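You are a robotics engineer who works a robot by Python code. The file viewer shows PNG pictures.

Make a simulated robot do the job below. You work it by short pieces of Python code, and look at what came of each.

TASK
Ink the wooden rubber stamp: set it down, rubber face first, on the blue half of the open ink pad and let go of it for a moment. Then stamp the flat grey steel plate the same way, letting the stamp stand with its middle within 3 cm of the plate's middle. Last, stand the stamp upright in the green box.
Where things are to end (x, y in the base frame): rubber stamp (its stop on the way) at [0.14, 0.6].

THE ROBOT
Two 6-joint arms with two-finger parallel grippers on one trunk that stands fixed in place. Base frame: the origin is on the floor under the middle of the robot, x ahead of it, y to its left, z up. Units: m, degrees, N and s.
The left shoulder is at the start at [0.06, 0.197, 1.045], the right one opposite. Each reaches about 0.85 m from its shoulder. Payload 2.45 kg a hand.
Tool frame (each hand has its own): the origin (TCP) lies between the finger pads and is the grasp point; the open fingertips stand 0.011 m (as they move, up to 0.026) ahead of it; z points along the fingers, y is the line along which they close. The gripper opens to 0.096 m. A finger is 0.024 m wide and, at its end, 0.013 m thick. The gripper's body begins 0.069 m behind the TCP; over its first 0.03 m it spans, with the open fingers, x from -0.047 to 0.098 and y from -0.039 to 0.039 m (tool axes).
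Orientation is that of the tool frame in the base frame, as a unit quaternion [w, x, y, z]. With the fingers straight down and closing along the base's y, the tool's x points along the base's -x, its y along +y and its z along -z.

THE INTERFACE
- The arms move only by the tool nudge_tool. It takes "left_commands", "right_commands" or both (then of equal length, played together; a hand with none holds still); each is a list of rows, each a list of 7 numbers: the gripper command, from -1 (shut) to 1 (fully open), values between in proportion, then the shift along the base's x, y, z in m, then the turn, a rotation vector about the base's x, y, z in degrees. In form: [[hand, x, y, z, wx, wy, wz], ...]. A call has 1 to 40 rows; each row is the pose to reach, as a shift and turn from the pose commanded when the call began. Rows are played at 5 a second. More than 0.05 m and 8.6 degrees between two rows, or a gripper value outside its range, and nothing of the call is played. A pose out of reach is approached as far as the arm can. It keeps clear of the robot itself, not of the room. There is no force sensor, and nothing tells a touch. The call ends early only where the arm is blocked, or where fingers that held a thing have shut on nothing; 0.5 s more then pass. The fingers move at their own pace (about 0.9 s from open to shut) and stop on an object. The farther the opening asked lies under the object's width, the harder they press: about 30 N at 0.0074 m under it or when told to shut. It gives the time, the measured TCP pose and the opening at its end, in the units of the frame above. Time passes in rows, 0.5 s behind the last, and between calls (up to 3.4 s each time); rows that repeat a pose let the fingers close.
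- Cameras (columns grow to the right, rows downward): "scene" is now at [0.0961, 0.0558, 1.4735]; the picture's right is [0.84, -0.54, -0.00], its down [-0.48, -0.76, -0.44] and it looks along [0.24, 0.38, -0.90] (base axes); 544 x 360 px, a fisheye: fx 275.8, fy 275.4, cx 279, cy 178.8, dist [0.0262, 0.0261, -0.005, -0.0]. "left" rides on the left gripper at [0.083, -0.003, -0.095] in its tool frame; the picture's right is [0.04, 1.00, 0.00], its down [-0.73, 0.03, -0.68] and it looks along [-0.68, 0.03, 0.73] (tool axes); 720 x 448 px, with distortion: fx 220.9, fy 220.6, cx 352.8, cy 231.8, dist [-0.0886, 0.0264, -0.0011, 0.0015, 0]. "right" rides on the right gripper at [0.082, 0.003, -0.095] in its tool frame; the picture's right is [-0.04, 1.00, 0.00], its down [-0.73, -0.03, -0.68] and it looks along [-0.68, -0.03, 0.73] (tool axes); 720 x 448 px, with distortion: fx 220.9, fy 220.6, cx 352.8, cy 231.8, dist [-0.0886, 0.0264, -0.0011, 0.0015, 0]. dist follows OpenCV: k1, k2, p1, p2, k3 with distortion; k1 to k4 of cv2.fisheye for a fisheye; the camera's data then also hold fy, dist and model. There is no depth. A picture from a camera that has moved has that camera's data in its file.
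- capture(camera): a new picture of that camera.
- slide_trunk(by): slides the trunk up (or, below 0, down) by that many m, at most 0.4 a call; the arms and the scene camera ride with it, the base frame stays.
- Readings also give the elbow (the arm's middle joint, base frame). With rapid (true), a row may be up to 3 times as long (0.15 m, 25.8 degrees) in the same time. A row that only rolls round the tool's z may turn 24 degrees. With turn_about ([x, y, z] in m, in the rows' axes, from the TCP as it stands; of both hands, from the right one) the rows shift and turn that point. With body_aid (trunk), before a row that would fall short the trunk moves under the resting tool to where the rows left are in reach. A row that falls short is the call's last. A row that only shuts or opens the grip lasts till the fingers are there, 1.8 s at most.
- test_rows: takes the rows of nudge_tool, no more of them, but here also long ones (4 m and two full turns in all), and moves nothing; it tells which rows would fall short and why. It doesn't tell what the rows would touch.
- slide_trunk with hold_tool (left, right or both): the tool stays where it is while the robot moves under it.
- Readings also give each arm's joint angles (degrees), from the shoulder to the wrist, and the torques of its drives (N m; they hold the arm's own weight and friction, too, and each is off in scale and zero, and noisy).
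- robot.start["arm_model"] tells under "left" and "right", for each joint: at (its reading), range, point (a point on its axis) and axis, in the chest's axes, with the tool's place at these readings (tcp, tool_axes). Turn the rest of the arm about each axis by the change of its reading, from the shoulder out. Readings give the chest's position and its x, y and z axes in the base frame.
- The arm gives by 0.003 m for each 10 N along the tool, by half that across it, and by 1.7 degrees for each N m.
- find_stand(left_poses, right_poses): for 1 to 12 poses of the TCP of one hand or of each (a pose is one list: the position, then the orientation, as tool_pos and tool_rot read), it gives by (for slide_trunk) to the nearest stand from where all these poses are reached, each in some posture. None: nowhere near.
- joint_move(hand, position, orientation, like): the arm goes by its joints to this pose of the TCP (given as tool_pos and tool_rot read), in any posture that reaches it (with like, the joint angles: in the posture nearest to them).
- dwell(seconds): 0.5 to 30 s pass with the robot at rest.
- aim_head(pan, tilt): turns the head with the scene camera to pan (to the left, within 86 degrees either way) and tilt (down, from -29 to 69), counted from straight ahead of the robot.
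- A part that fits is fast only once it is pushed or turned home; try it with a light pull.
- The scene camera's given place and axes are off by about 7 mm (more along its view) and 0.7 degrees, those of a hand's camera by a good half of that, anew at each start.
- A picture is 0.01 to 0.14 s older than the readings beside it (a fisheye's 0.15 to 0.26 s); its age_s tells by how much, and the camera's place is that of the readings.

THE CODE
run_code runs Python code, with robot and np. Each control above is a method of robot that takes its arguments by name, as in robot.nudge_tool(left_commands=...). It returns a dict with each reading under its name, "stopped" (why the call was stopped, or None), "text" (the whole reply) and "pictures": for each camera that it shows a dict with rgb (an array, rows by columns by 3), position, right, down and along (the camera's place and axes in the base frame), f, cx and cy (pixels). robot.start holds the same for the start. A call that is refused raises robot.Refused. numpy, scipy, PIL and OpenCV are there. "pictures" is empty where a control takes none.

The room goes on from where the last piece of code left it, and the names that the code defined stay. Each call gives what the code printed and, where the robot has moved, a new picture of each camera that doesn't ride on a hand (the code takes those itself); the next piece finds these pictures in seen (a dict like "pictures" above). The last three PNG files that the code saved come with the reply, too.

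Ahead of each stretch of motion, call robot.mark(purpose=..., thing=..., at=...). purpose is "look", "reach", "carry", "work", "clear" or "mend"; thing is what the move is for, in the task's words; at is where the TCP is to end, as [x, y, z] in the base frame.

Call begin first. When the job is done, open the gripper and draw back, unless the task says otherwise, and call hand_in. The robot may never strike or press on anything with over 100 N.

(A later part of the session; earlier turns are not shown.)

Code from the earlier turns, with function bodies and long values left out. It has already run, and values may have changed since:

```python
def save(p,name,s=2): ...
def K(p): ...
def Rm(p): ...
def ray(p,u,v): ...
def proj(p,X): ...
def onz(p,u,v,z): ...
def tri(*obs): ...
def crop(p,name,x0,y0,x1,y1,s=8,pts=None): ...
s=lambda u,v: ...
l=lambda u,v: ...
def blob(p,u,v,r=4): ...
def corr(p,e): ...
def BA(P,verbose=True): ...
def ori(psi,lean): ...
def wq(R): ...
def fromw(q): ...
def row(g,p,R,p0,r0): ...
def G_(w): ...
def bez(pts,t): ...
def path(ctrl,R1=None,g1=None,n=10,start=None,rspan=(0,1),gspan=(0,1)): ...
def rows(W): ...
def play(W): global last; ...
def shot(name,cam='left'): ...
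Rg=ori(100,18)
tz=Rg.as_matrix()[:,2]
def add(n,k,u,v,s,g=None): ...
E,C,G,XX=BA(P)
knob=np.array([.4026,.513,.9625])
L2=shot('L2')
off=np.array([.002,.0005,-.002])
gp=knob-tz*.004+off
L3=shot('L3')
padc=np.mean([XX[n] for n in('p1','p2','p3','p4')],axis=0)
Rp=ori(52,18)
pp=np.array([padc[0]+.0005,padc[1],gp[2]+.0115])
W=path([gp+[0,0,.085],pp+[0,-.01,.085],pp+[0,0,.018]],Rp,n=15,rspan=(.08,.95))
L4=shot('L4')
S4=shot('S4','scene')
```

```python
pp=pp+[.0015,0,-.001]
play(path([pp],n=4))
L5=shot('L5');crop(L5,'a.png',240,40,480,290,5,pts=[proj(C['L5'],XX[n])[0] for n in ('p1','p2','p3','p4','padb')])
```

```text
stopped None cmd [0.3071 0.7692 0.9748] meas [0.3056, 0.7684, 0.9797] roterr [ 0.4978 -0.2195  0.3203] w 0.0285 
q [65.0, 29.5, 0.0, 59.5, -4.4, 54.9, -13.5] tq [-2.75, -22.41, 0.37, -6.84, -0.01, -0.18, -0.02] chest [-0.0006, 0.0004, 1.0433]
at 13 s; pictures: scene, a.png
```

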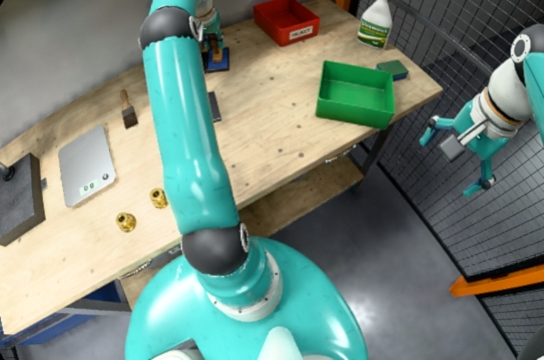

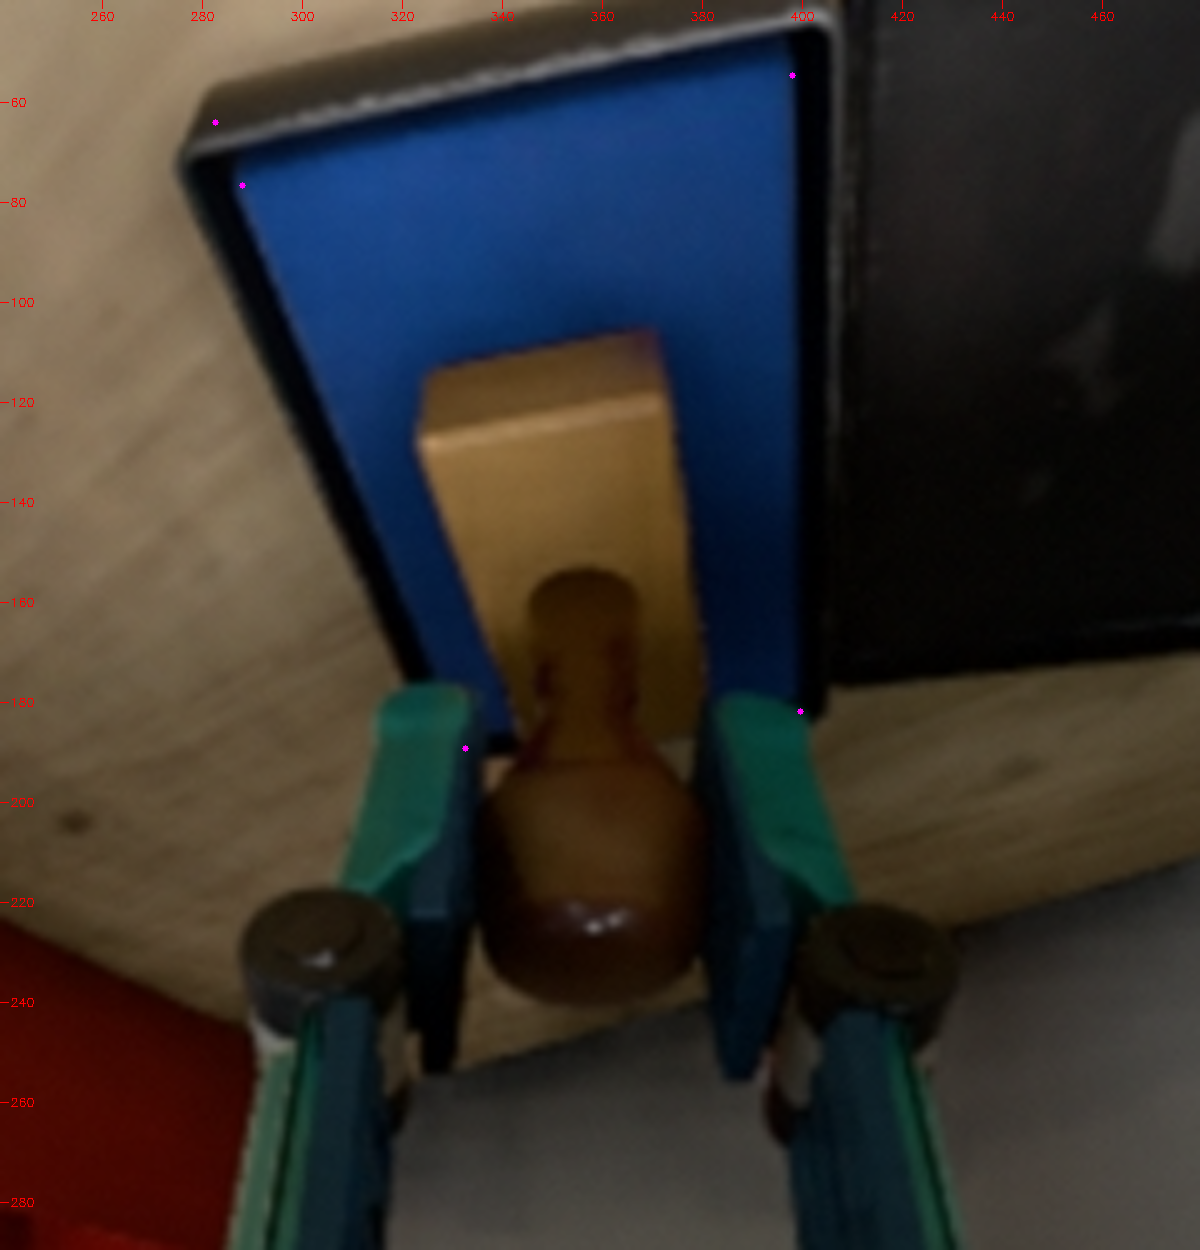

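```python
pp2=pp+[0,0,.002]
robot.mark(purpose='clear',thing='rubber stamp on the ink pad',at=pp2.tolist())
play([{'g':G_(.064),'p':pp2,'R':Rp}])
d=robot.dwell(seconds=1.5);print(d['left_gripper_width'],d['left_tool_pos'],d['time_s'])
L6=shot('L6');crop(L6,'a.png',240,40,480,290,5,pts=[proj(C['L6'],XX[n])[0] for n in ('p1','p2','p3','p4','padb')])
S6=shot('S6','scene');crop(S6,'b.png',160,0,320,120,7)
```

```text
stopped None cmd [0.3071 0.7692 0.9768] meas [0.3054, 0.7675, 0.9778] roterr [0.0384 0.206  0.2777] w 0.0634 
q [65.0, 29.6, 0.0, 59.3, -4.6, 55.5, -13.3] tq [-3.15, -25.79, 0.38, -8.5, 0.2, -0.3, -0.04] chest [-0.0005, 0.0009, 1.0432]
0.0634 [0.3054, 0.7675, 0.9778] 15.0
at 15 s; pictures: scene, a.png, b.png
```

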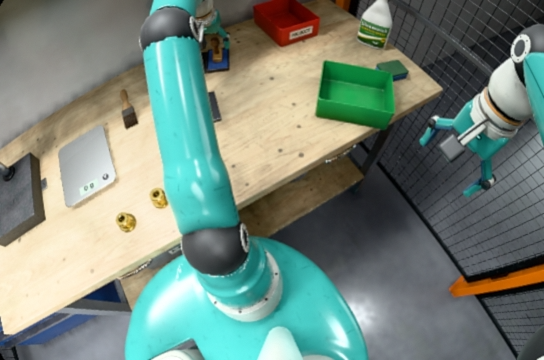

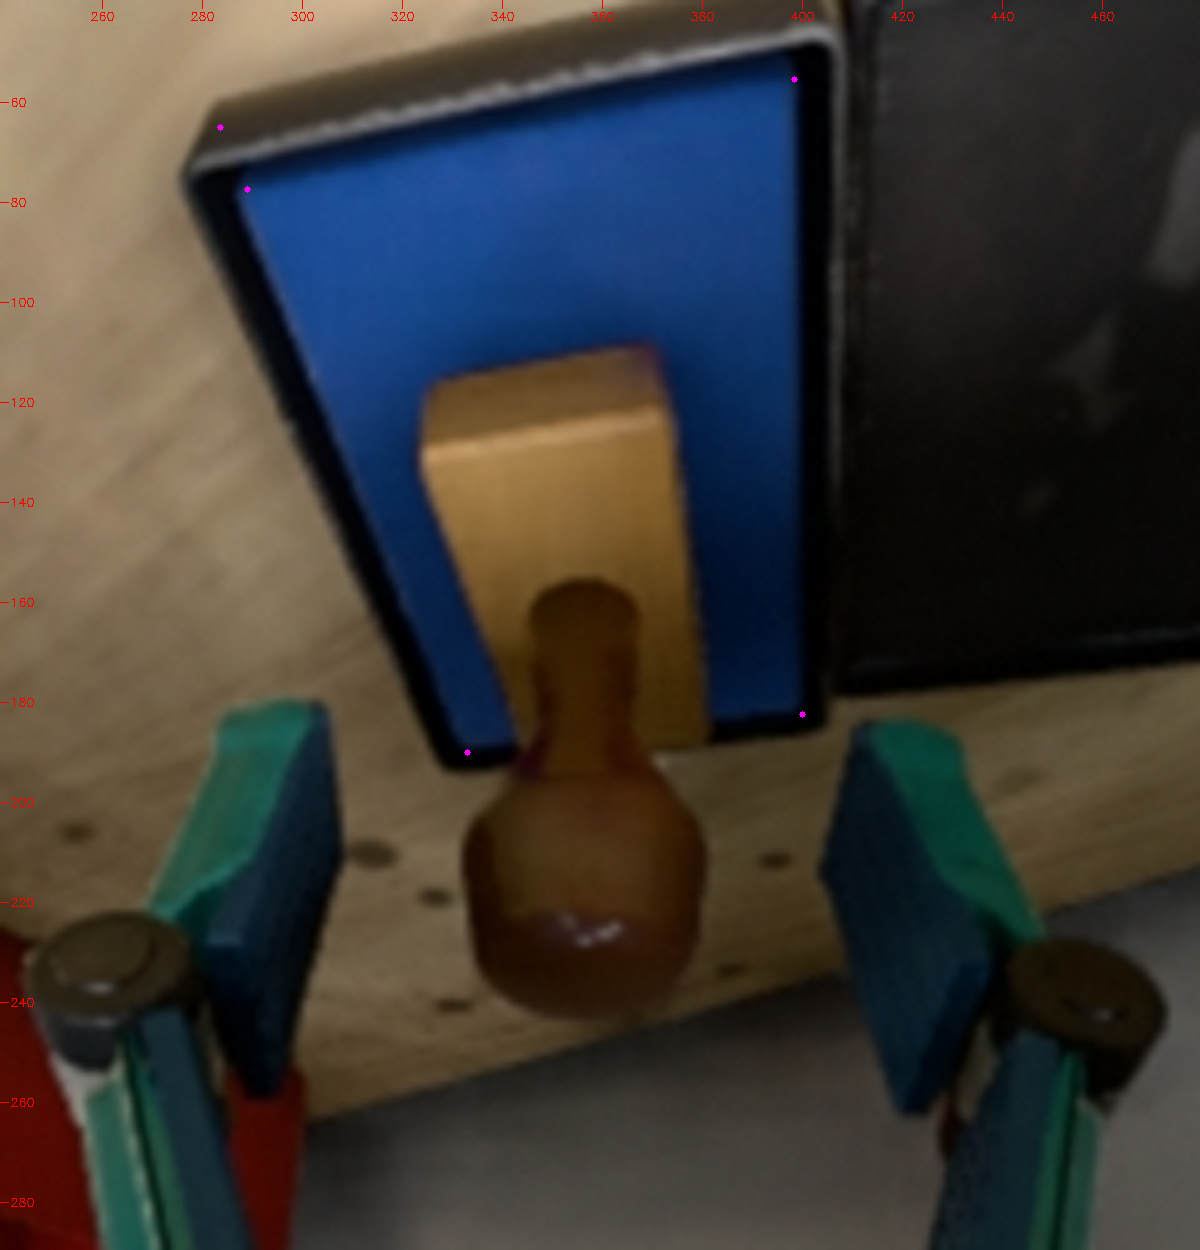

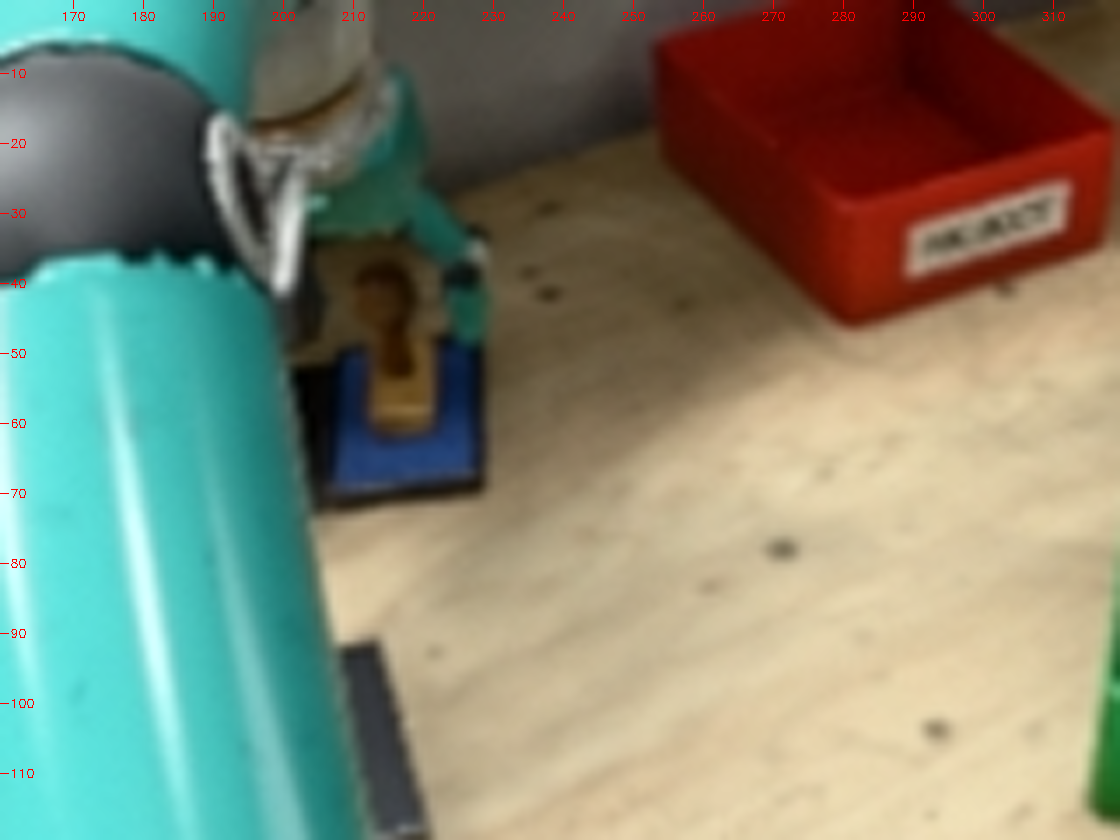

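```python
cup=onz(C['S0'],164.5,73,.9);print('cup',cup,[onz(C['S0'],157,56.5,z) for z in(.98,1.0)])
plc=(XX['pl']+XX['pl3'])/2;print(plc)
pq=np.array([plc[0]+.001,plc[1],pp2[2]-.004])
u=(pq-pp2)[:2];u/=np.linalg.norm(u);dd=abs(np.cross(np.r_[u,0],np.r_[(cup-pp2)[:2],0])[2]);print('cup distance',dd)
assert dd>.115
robot.mark(purpose='reach',thing='rubber stamp on the ink pad',at=pp2.tolist())
play([{'g':-1.,'p':pp2,'R':Rp}])
assert .024<last['left_gripper_width']<.033
robot.mark(purpose='carry',thing='rubber stamp onto the grey steel plate',at=pq.tolist())
play(path([pp2+[0,0,.07],pq+[0,0,.08],pq+[0,0,.018]],n=13))
L7=shot('L7');save(L7,'l.png',2)
crop(L7,'a.png',200,0,520,290,4,pts=[proj(C['L7'],X)[0] for X in (XX['pl'],XX['pl2'],XX['pl3'],plc,XX['pl']+XX['pl3']-XX['pl2'])])
```

```text
cup [0.1337 0.8264 0.9   ] [array([0.1313, 0.8144, 0.98  ]), array([0.1298, 0.7837, 1.    ])]
[0.1435 0.6035 0.9098]
cup distance 0.16384134803724204
stopped None cmd [0.3071 0.7692 0.9768] meas [0.3064, 0.7692, 0.9787] roterr [-0.0112  0.3077  0.2856] w 0.028 
q [64.9, 29.8, 0.0, 58.9, -4.7, 55.7, -13.2] tq [-4.16, -25.52, 0.36, -8.1, 0.15, -0.37, 0.01] chest [-0.0005, 0.0008, 1.0432]
stopped None cmd [0.1445 0.6035 0.9908] meas [0.1431, 0.6024, 0.9927] roterr [-0.113   0.2581  0.2695] w 0.028 
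q [81.6, -6.1, 0.0, 116.4, 10.5, 34.7, -38.1] tq [-0.29, -15.22, 0.36, -7.17, 0.26, -0.33, -0.04] chest [-0.0005, 0.001, 1.0432]
at 19 s; pictures: scene, l.png, a.png
```

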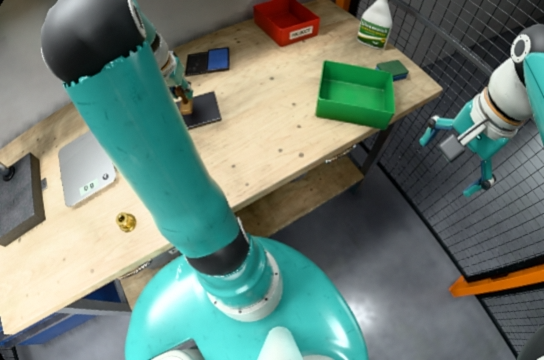

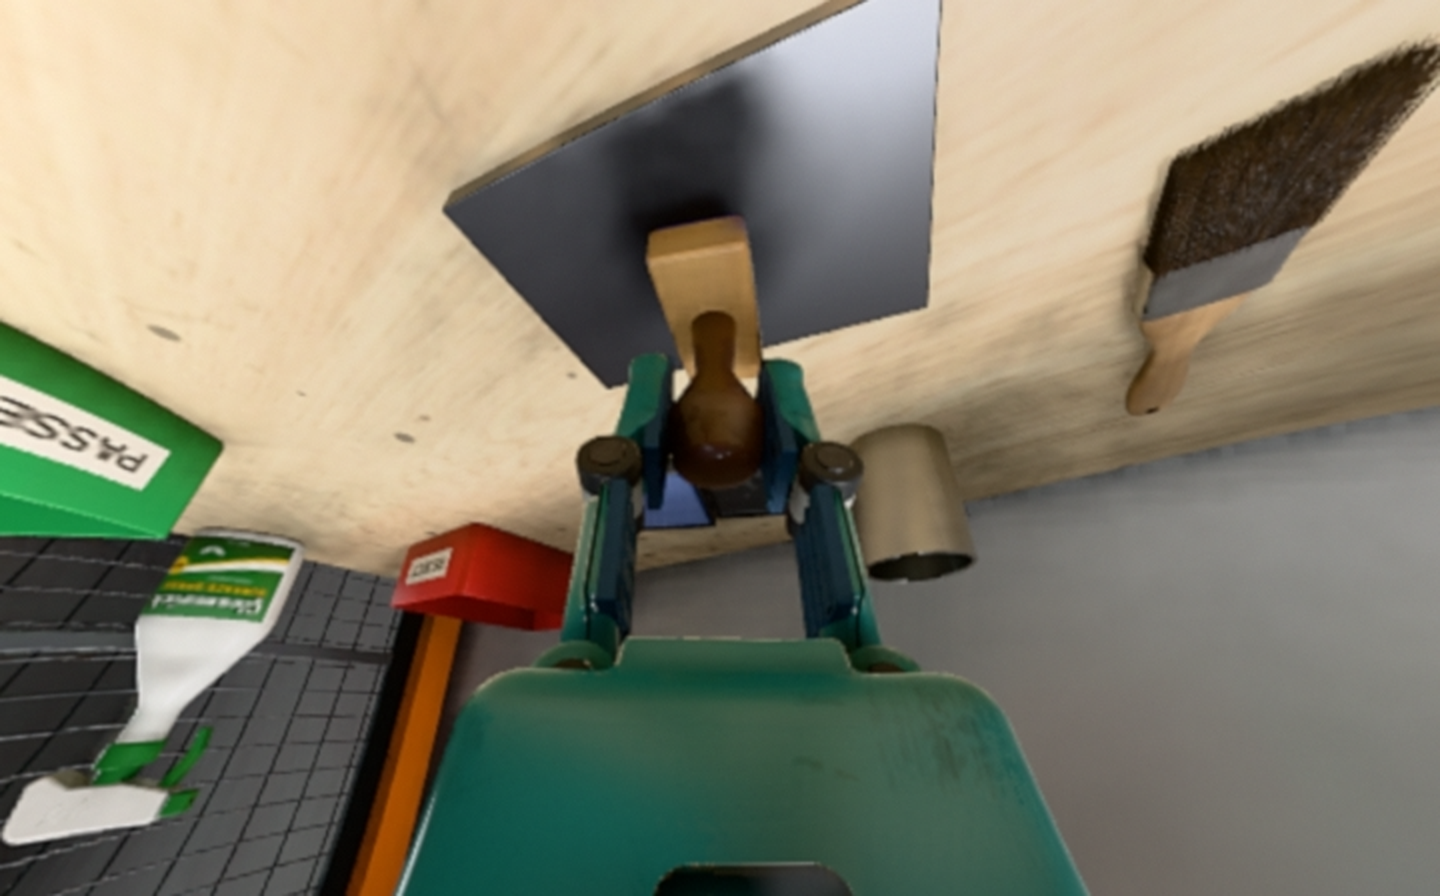

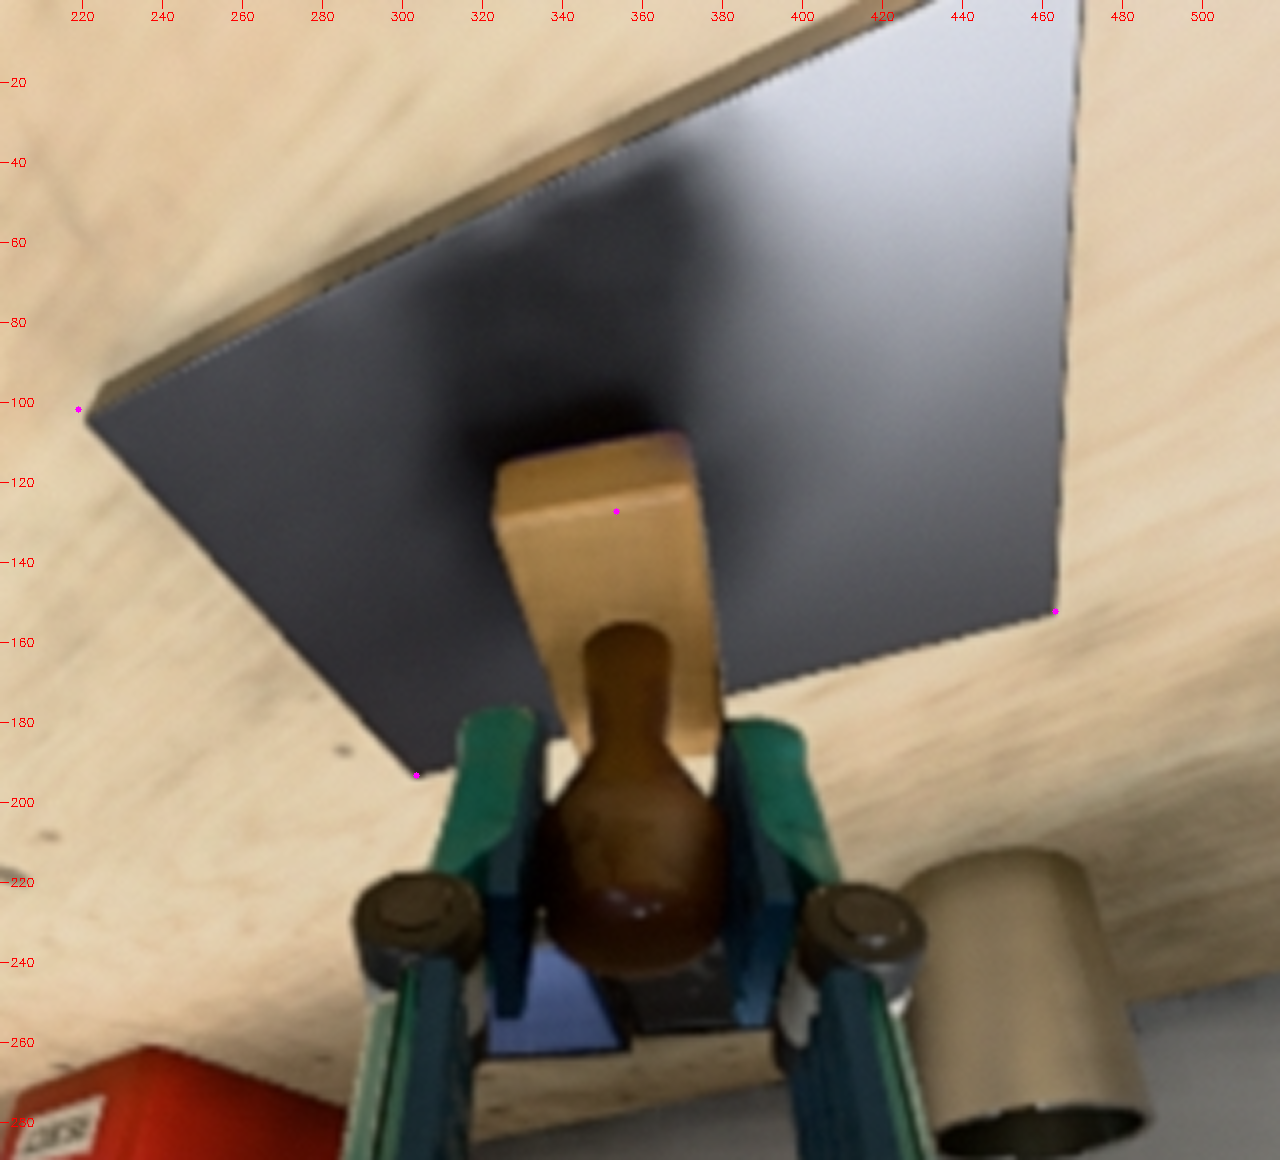

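```python
pq=pq+[0,0,-.0012]
play(path([pq],n=4))
L8=shot('L8')
crop(L8,'a.png',200,0,520,290,4,pts=[proj(C['L8'],X)[0] for X in (XX['pl'],XX['pl2'],XX['pl3'],plc,XX['pl']+XX['pl3']-XX['pl2'])])
```

```text
stopped None cmd [0.1445 0.6035 0.9716] meas [0.1438, 0.6045, 0.9765] roterr [0.0384 0.206  0.2777] w 0.028 
q [81.6, -4.5, 0.0, 117.9, 11.3, 31.5, -39.2] tq [-1.07, -12.94, 0.29, -5.44, 0.01, -0.21, 0.01] chest [-0.0006, 0.0004, 1.0433]
at 20 s; pictures: scene, a.png
```

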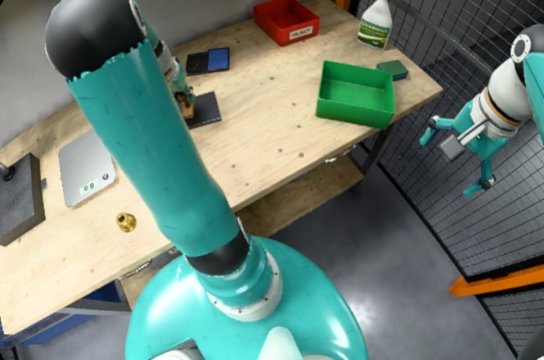

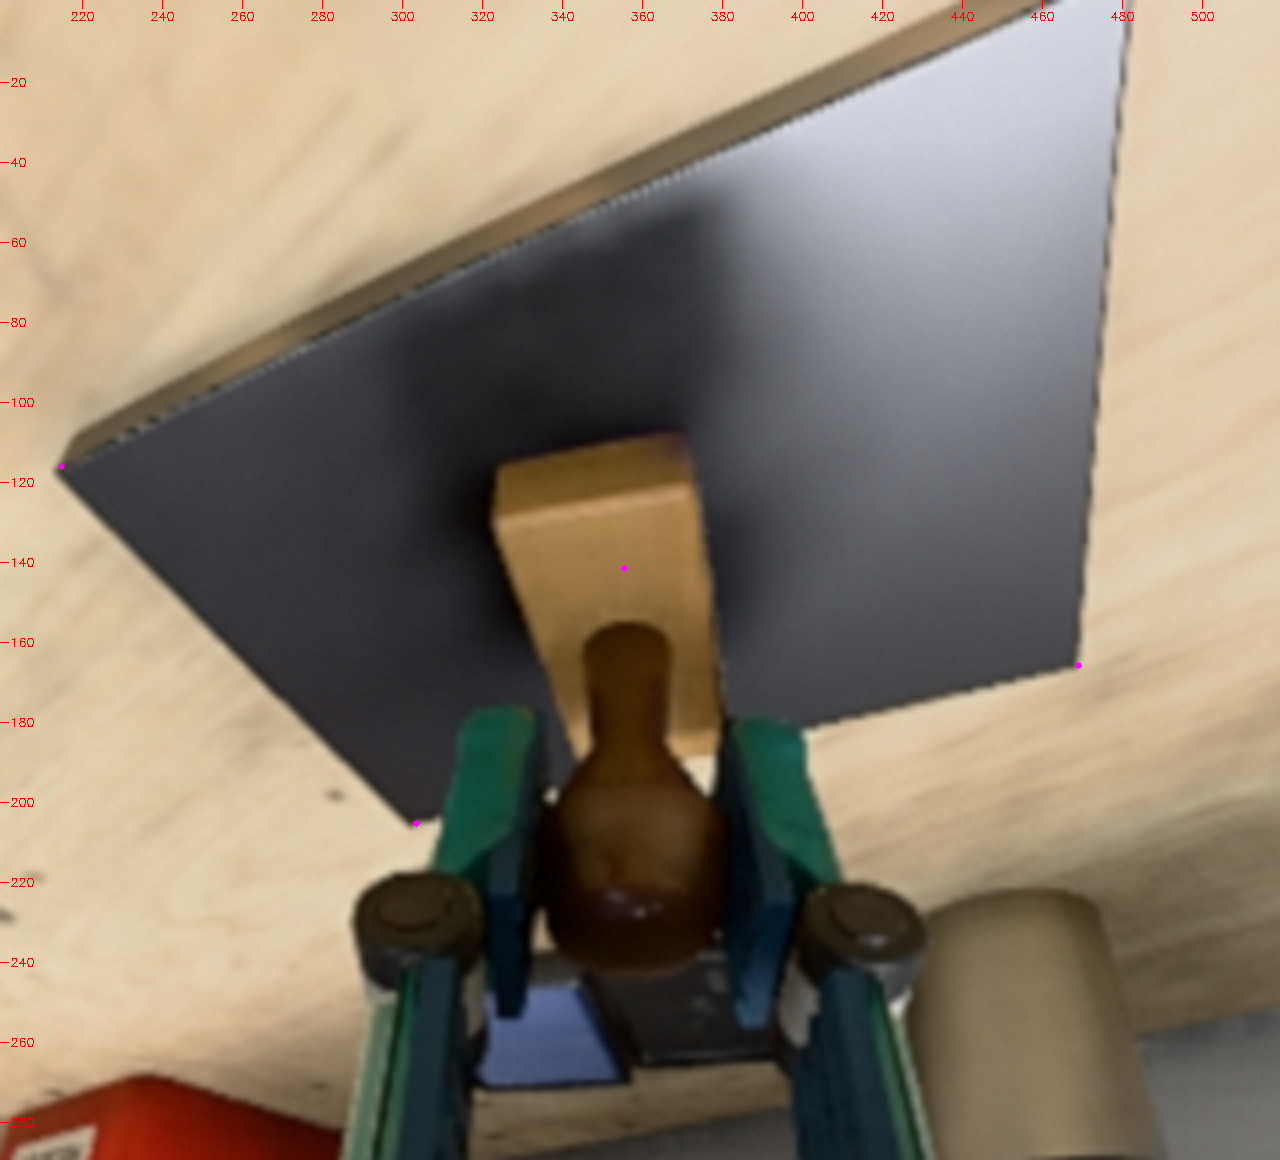

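```python
pq2=pq+[0,0,.003]
robot.mark(purpose='clear',thing='rubber stamp on the steel plate',at=pq2.tolist())
play([{'g':G_(.064),'p':pq2,'R':Rp}])
d=robot.dwell(seconds=1.5);print(d['left_gripper_width'],d['left_tool_pos'],d['time_s'])
L9=shot('L9')
crop(L9,'a.png',200,0,520,290,4,pts=[proj(C['L9'],X)[0] for X in (XX['pl'],XX['pl2'],XX['pl3'],plc+[0,0,.0185],plc+[0,0,.063],XX['pl']+XX['pl3']-XX['pl2'])])
S9=shot('S9','scene');crop(S9,'b.png',140,20,420,160,5,pts=[proj(C['S9'],XX[n])[0] for n in('b1','b2','b3','b4','p1','p2','p3','p4','pl','pl2')])
boxc=np.mean([XX[n] for n in('b1','b2','b3','b4')],axis=0);print(boxc)
```

```text
stopped None cmd [0.1445 0.6035 0.9746] meas [0.1438, 0.6047, 0.9773] roterr [0.1401 0.2556 0.2938] w 0.0634 
q [81.5, -4.7, 0.0, 117.9, 11.0, 31.7, -38.8] tq [-0.6, -15.26, 0.34, -7.17, 0.26, -0.28, -0.04] chest [-0.0005, 0.0009, 1.0432]
0.0634 [0.1438, 0.6047, 0.9774] 22.3
[0.547  0.3957 0.9739]
at 22 s; pictures: scene, a.png, b.png
```

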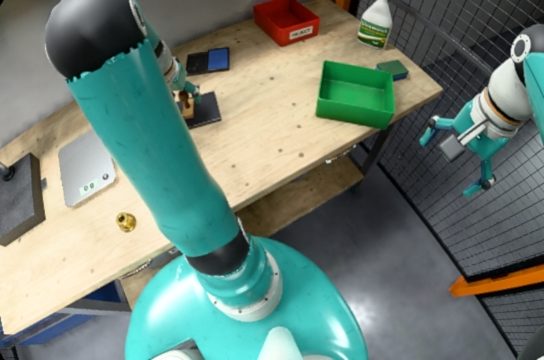

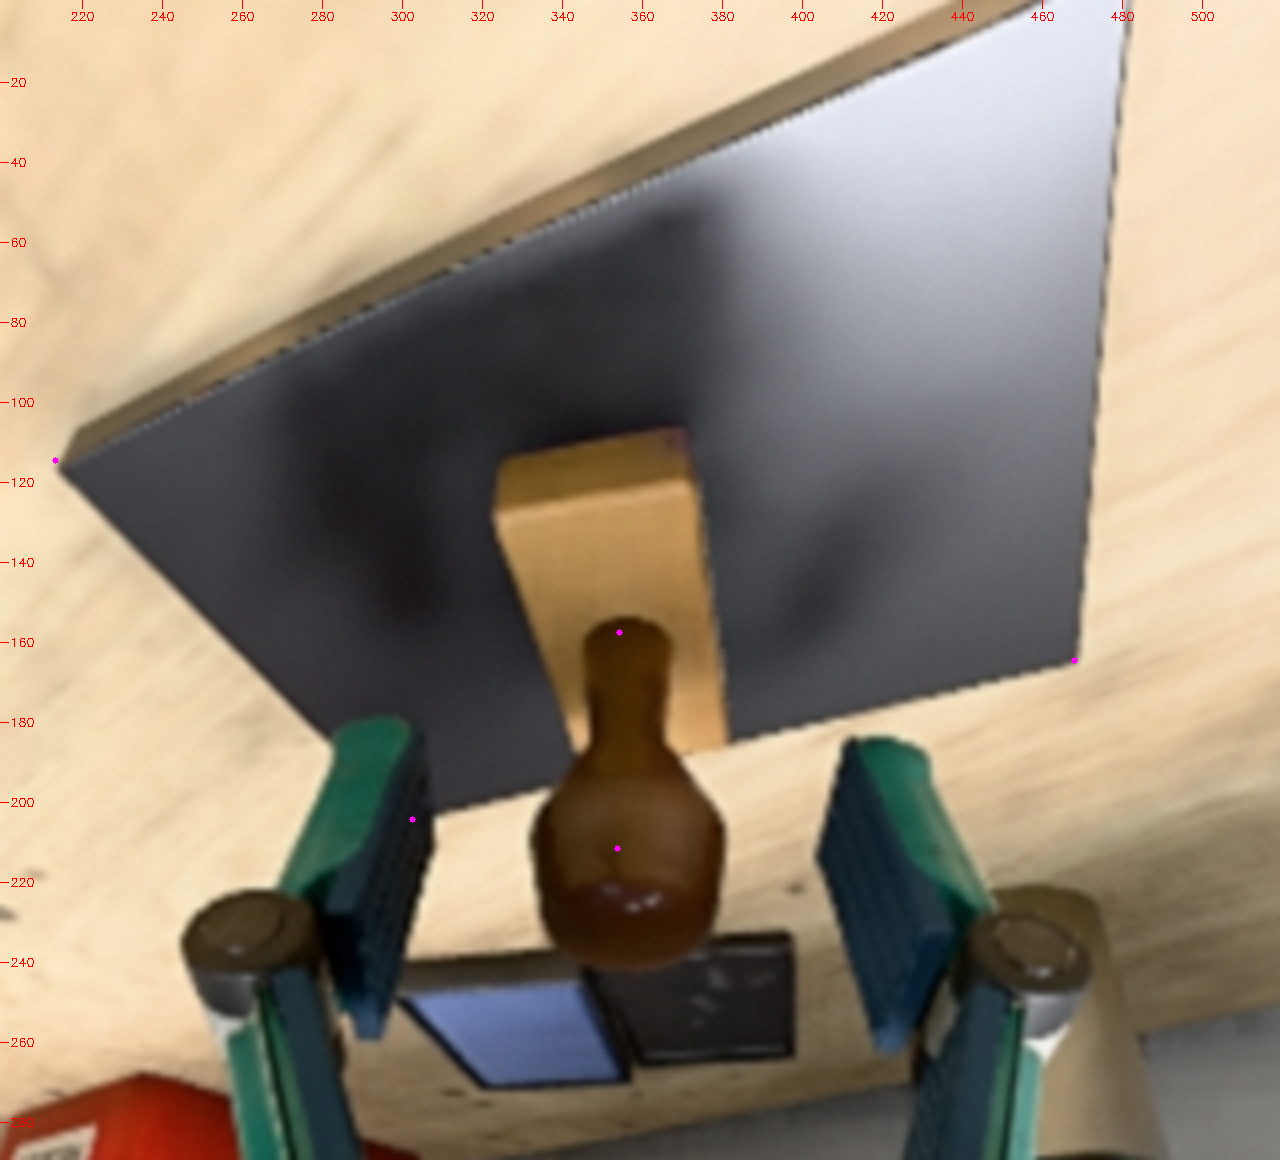

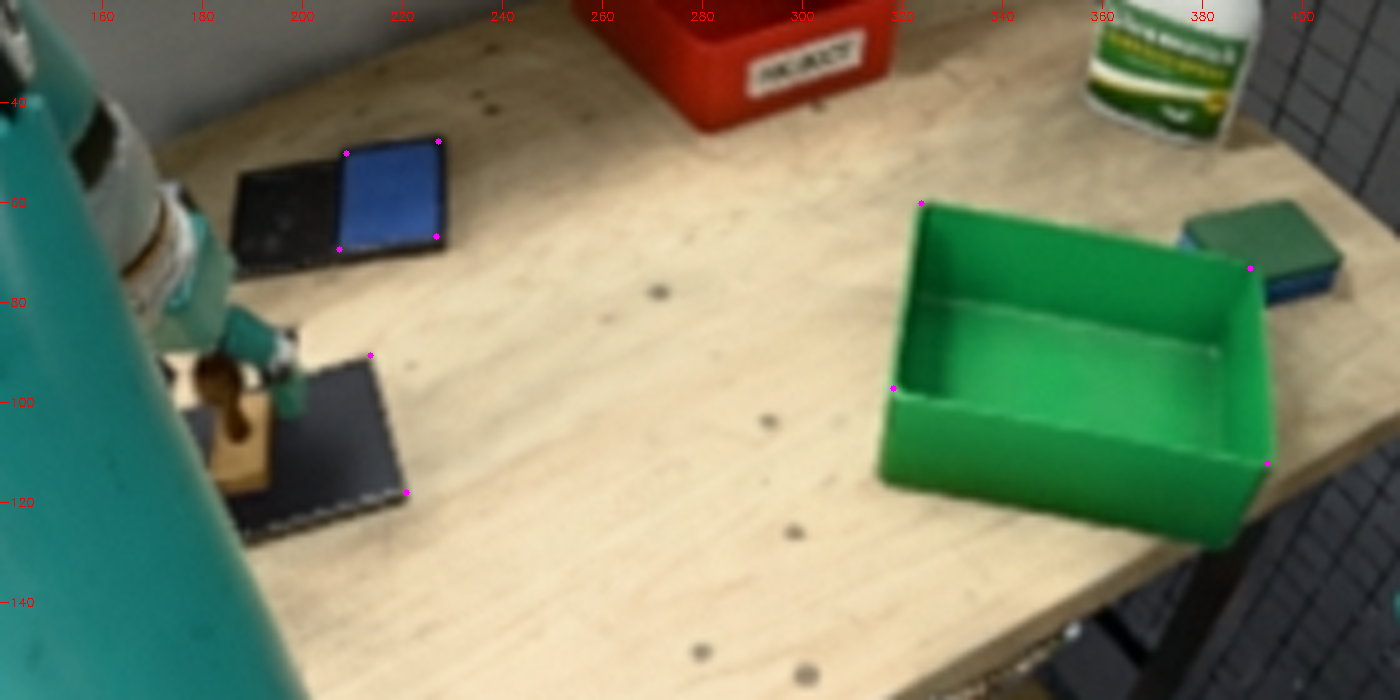

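```python
pb=np.array([boxc[0],boxc[1]+.002,pq2[2]-.0105+.003]);Rb=ori(46,18)
hov=pb+[0,0,.012]
W=path([pq2+[0,0,.12],(pq2+pb)/2+[0,0,.13],pb+[0,0,.2],pb+[0,0,.11],pb],Rb,n=26,rspan=(.1,.8))
for w in W[11:]: print(w['p'],round(float(np.linalg.norm((w['p']-pb)[:2])),3),'bottom over rim',round(w['p'][2]-.066-.974,3))
assert all(w['p'][2]-.066-.974>.025 for w in W if .05<np.linalg.norm((w['p']-pb)[:2])<.16)
t=robot.test_rows(left_commands=rows(W))['text'];print(t);assert 'every row' in t
robot.mark(purpose='reach',thing='rubber stamp on the steel plate',at=pq2.tolist())
play([{'g':-1.,'p':pq2,'R':Rp}])
assert .024<last['left_gripper_width']<.033
for w in W: w['g']=-1.
robot.mark(purpose='carry',thing='rubber stamp into the green box',at=pb.tolist())
play(W)
L10=shot('L10');save(L10,'l.png',2)
S10=shot('S10','scene');crop(S10,'b.png',120,20,420,160,5)
```

```text
[0.3382 0.5045 1.1008] 0.235 bottom over rim 0.061
[0.3654 0.4906 1.1051] 0.204 bottom over rim 0.065
[0.3927 0.4766 1.1079] 0.173 bottom over rim 0.068
[0.4202 0.4626 1.109 ] 0.142 bottom over rim 0.069
[0.4476 0.4485 1.1079] 0.112 bottom over rim 0.068
[0.4748 0.4346 1.1035] 0.081 bottom over rim 0.063
[0.5009 0.4213 1.0939] 0.052 bottom over rim 0.054
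[0.5234 0.4098 1.0765] 0.027 bottom over rim 0.037
[0.5381 0.4023 1.0514] 0.01 bottom over rim 0.011
[0.5442 0.3992 1.0263] 0.003 bottom over rim -0.014
[0.5463 0.3981 1.0051] 0.001 bottom over rim -0.035
[0.5469 0.3978 0.9885] 0.0 bottom over rim -0.052
[0.547  0.3978 0.9766] 0.0 bottom over rim -0.063
[0.547  0.3977 0.9695] 0.0 bottom over rim -0.071
[0.547  0.3977 0.9671] 0.0 bottom over rim -0.073
every row is in reach
stopped None cmd [0.1445 0.6035 0.9746] meas [0.1434, 0.6037, 0.9764] roterr [ 0.1285  0.144  -0.0849] w 0.0284 
q [81.4, -4.6, 0.0, 117.8, 10.9, 31.8, -38.9] tq [-0.44, -14.73, 0.37, -7.3, 0.25, -0.24, -0.05] chest [-0.0006, 0.0008, 1.0432]
stopped None cmd [0.547  0.3977 0.9671] meas [0.5458, 0.398, 0.9684] roterr [-0.2125  0.1716 -0.0329] w 0.0284 
q [12.3, 26.2, 0.0, 92.0, -39.9, 47.8, 55.3] tq [-7.45, -20.23, 0.33, -6.77, -0.25, -0.23, 0.01] chest [-0.0001, 0.0009, 1.0432]
at 29 s; pictures: scene, l.png, b.png
```

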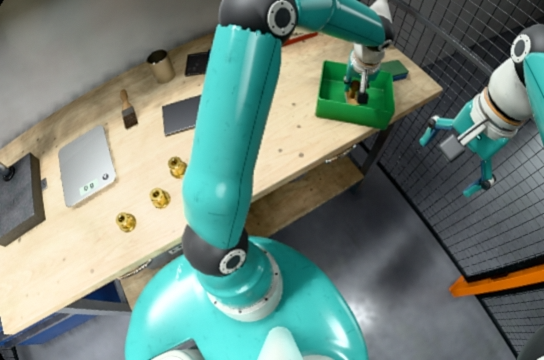

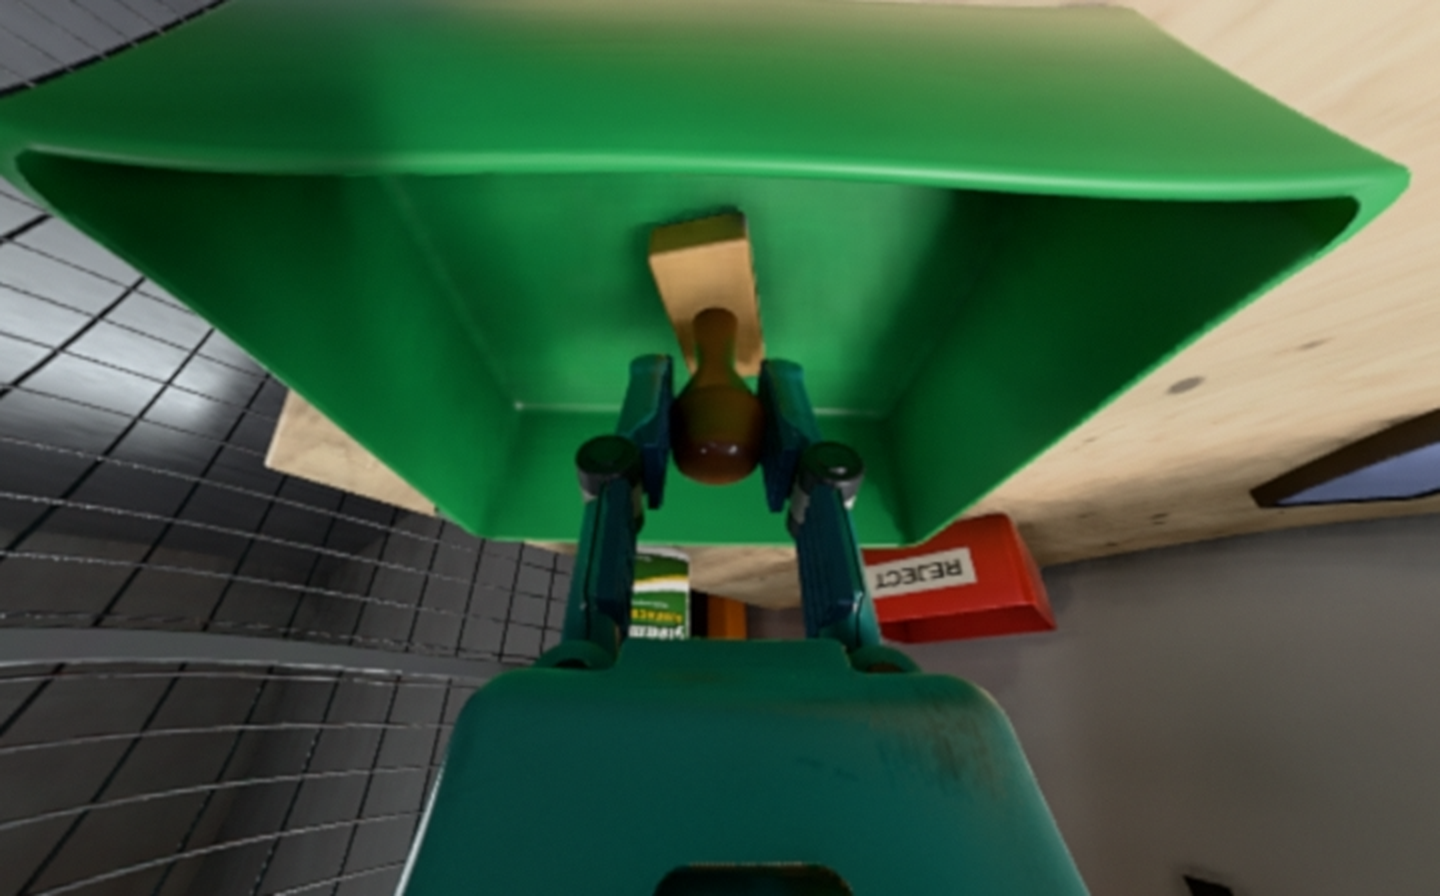

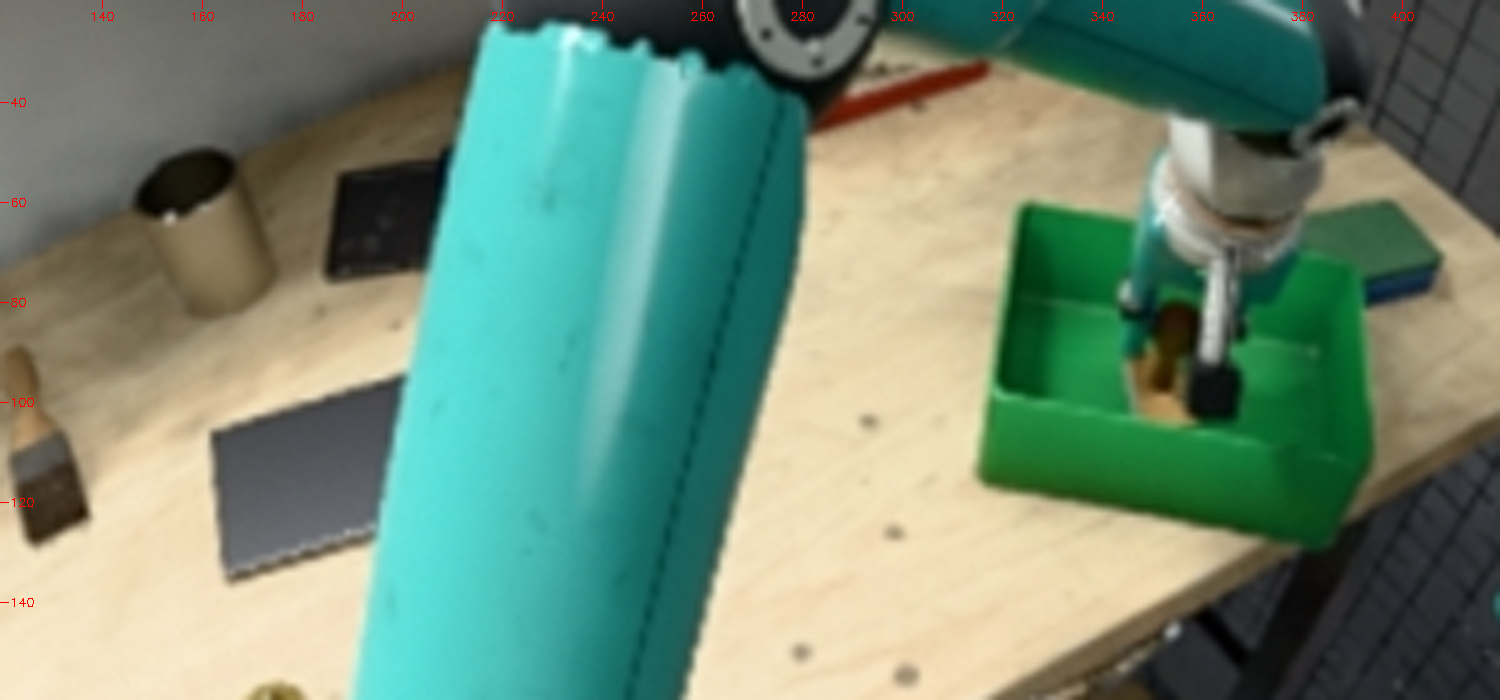

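```python
pb2=pb+[0,0,-.0015]
play([{'g':-1.,'p':pb2,'R':Rb}])
tzb=Rb.as_matrix()[:,2];end=pb2-tzb*.17
robot.mark(purpose='clear',thing='rubber stamp in the green box',at=end.tolist())
play([{'g':G_(.066),'p':pb2,'R':Rb}])
L11=shot('L11');crop(L11,'a.png',240,40,480,290,4)
assert last['left_gripper_width']>.055
play(path([end],n=9))
L12=shot('L12');save(L12,'l.png',2)
S12=shot('S12','scene');save(S12,'s.png',3)
```

```text
stopped None cmd [0.547  0.3977 0.9656] meas [0.5454, 0.398, 0.9684] roterr [-0.2724  0.0232 -0.0564] w 0.0284 
q [12.3, 26.2, 0.0, 92.1, -39.9, 47.7, 55.2] tq [-5.66, -19.13, 0.33, -6.27, -0.36, -0.16, 0.0] chest [-0.0004, 0.0006, 1.0432]
stopped None cmd [0.547  0.3977 0.9656] meas [0.5462, 0.3984, 0.9679] roterr [-0.2724  0.0232 -0.0564] w 0.0659 
q [12.4, 26.3, 0.0, 92.2, -40.1, 47.5, 55.5] tq [-7.11, -20.18, 0.38, -7.32, -0.23, -0.21, -0.02] chest [-0.0002, 0.0009, 1.0432]
stopped None cmd [0.5105 0.36   1.1273] meas [0.5085, 0.3611, 1.1282] roterr [-0.1172 -0.0532 -0.0027] w 0.0659 
q [0.8, 13.5, 0.0, 83.6, -34.1, 71.2, 50.8] tq [-5.79, -14.82, 0.33, -7.73, -0.26, -0.2, 0.01] chest [-0.0003, 0.0008, 1.0432]
at 32 s; pictures: scene, a.png, l.png, s.png
```

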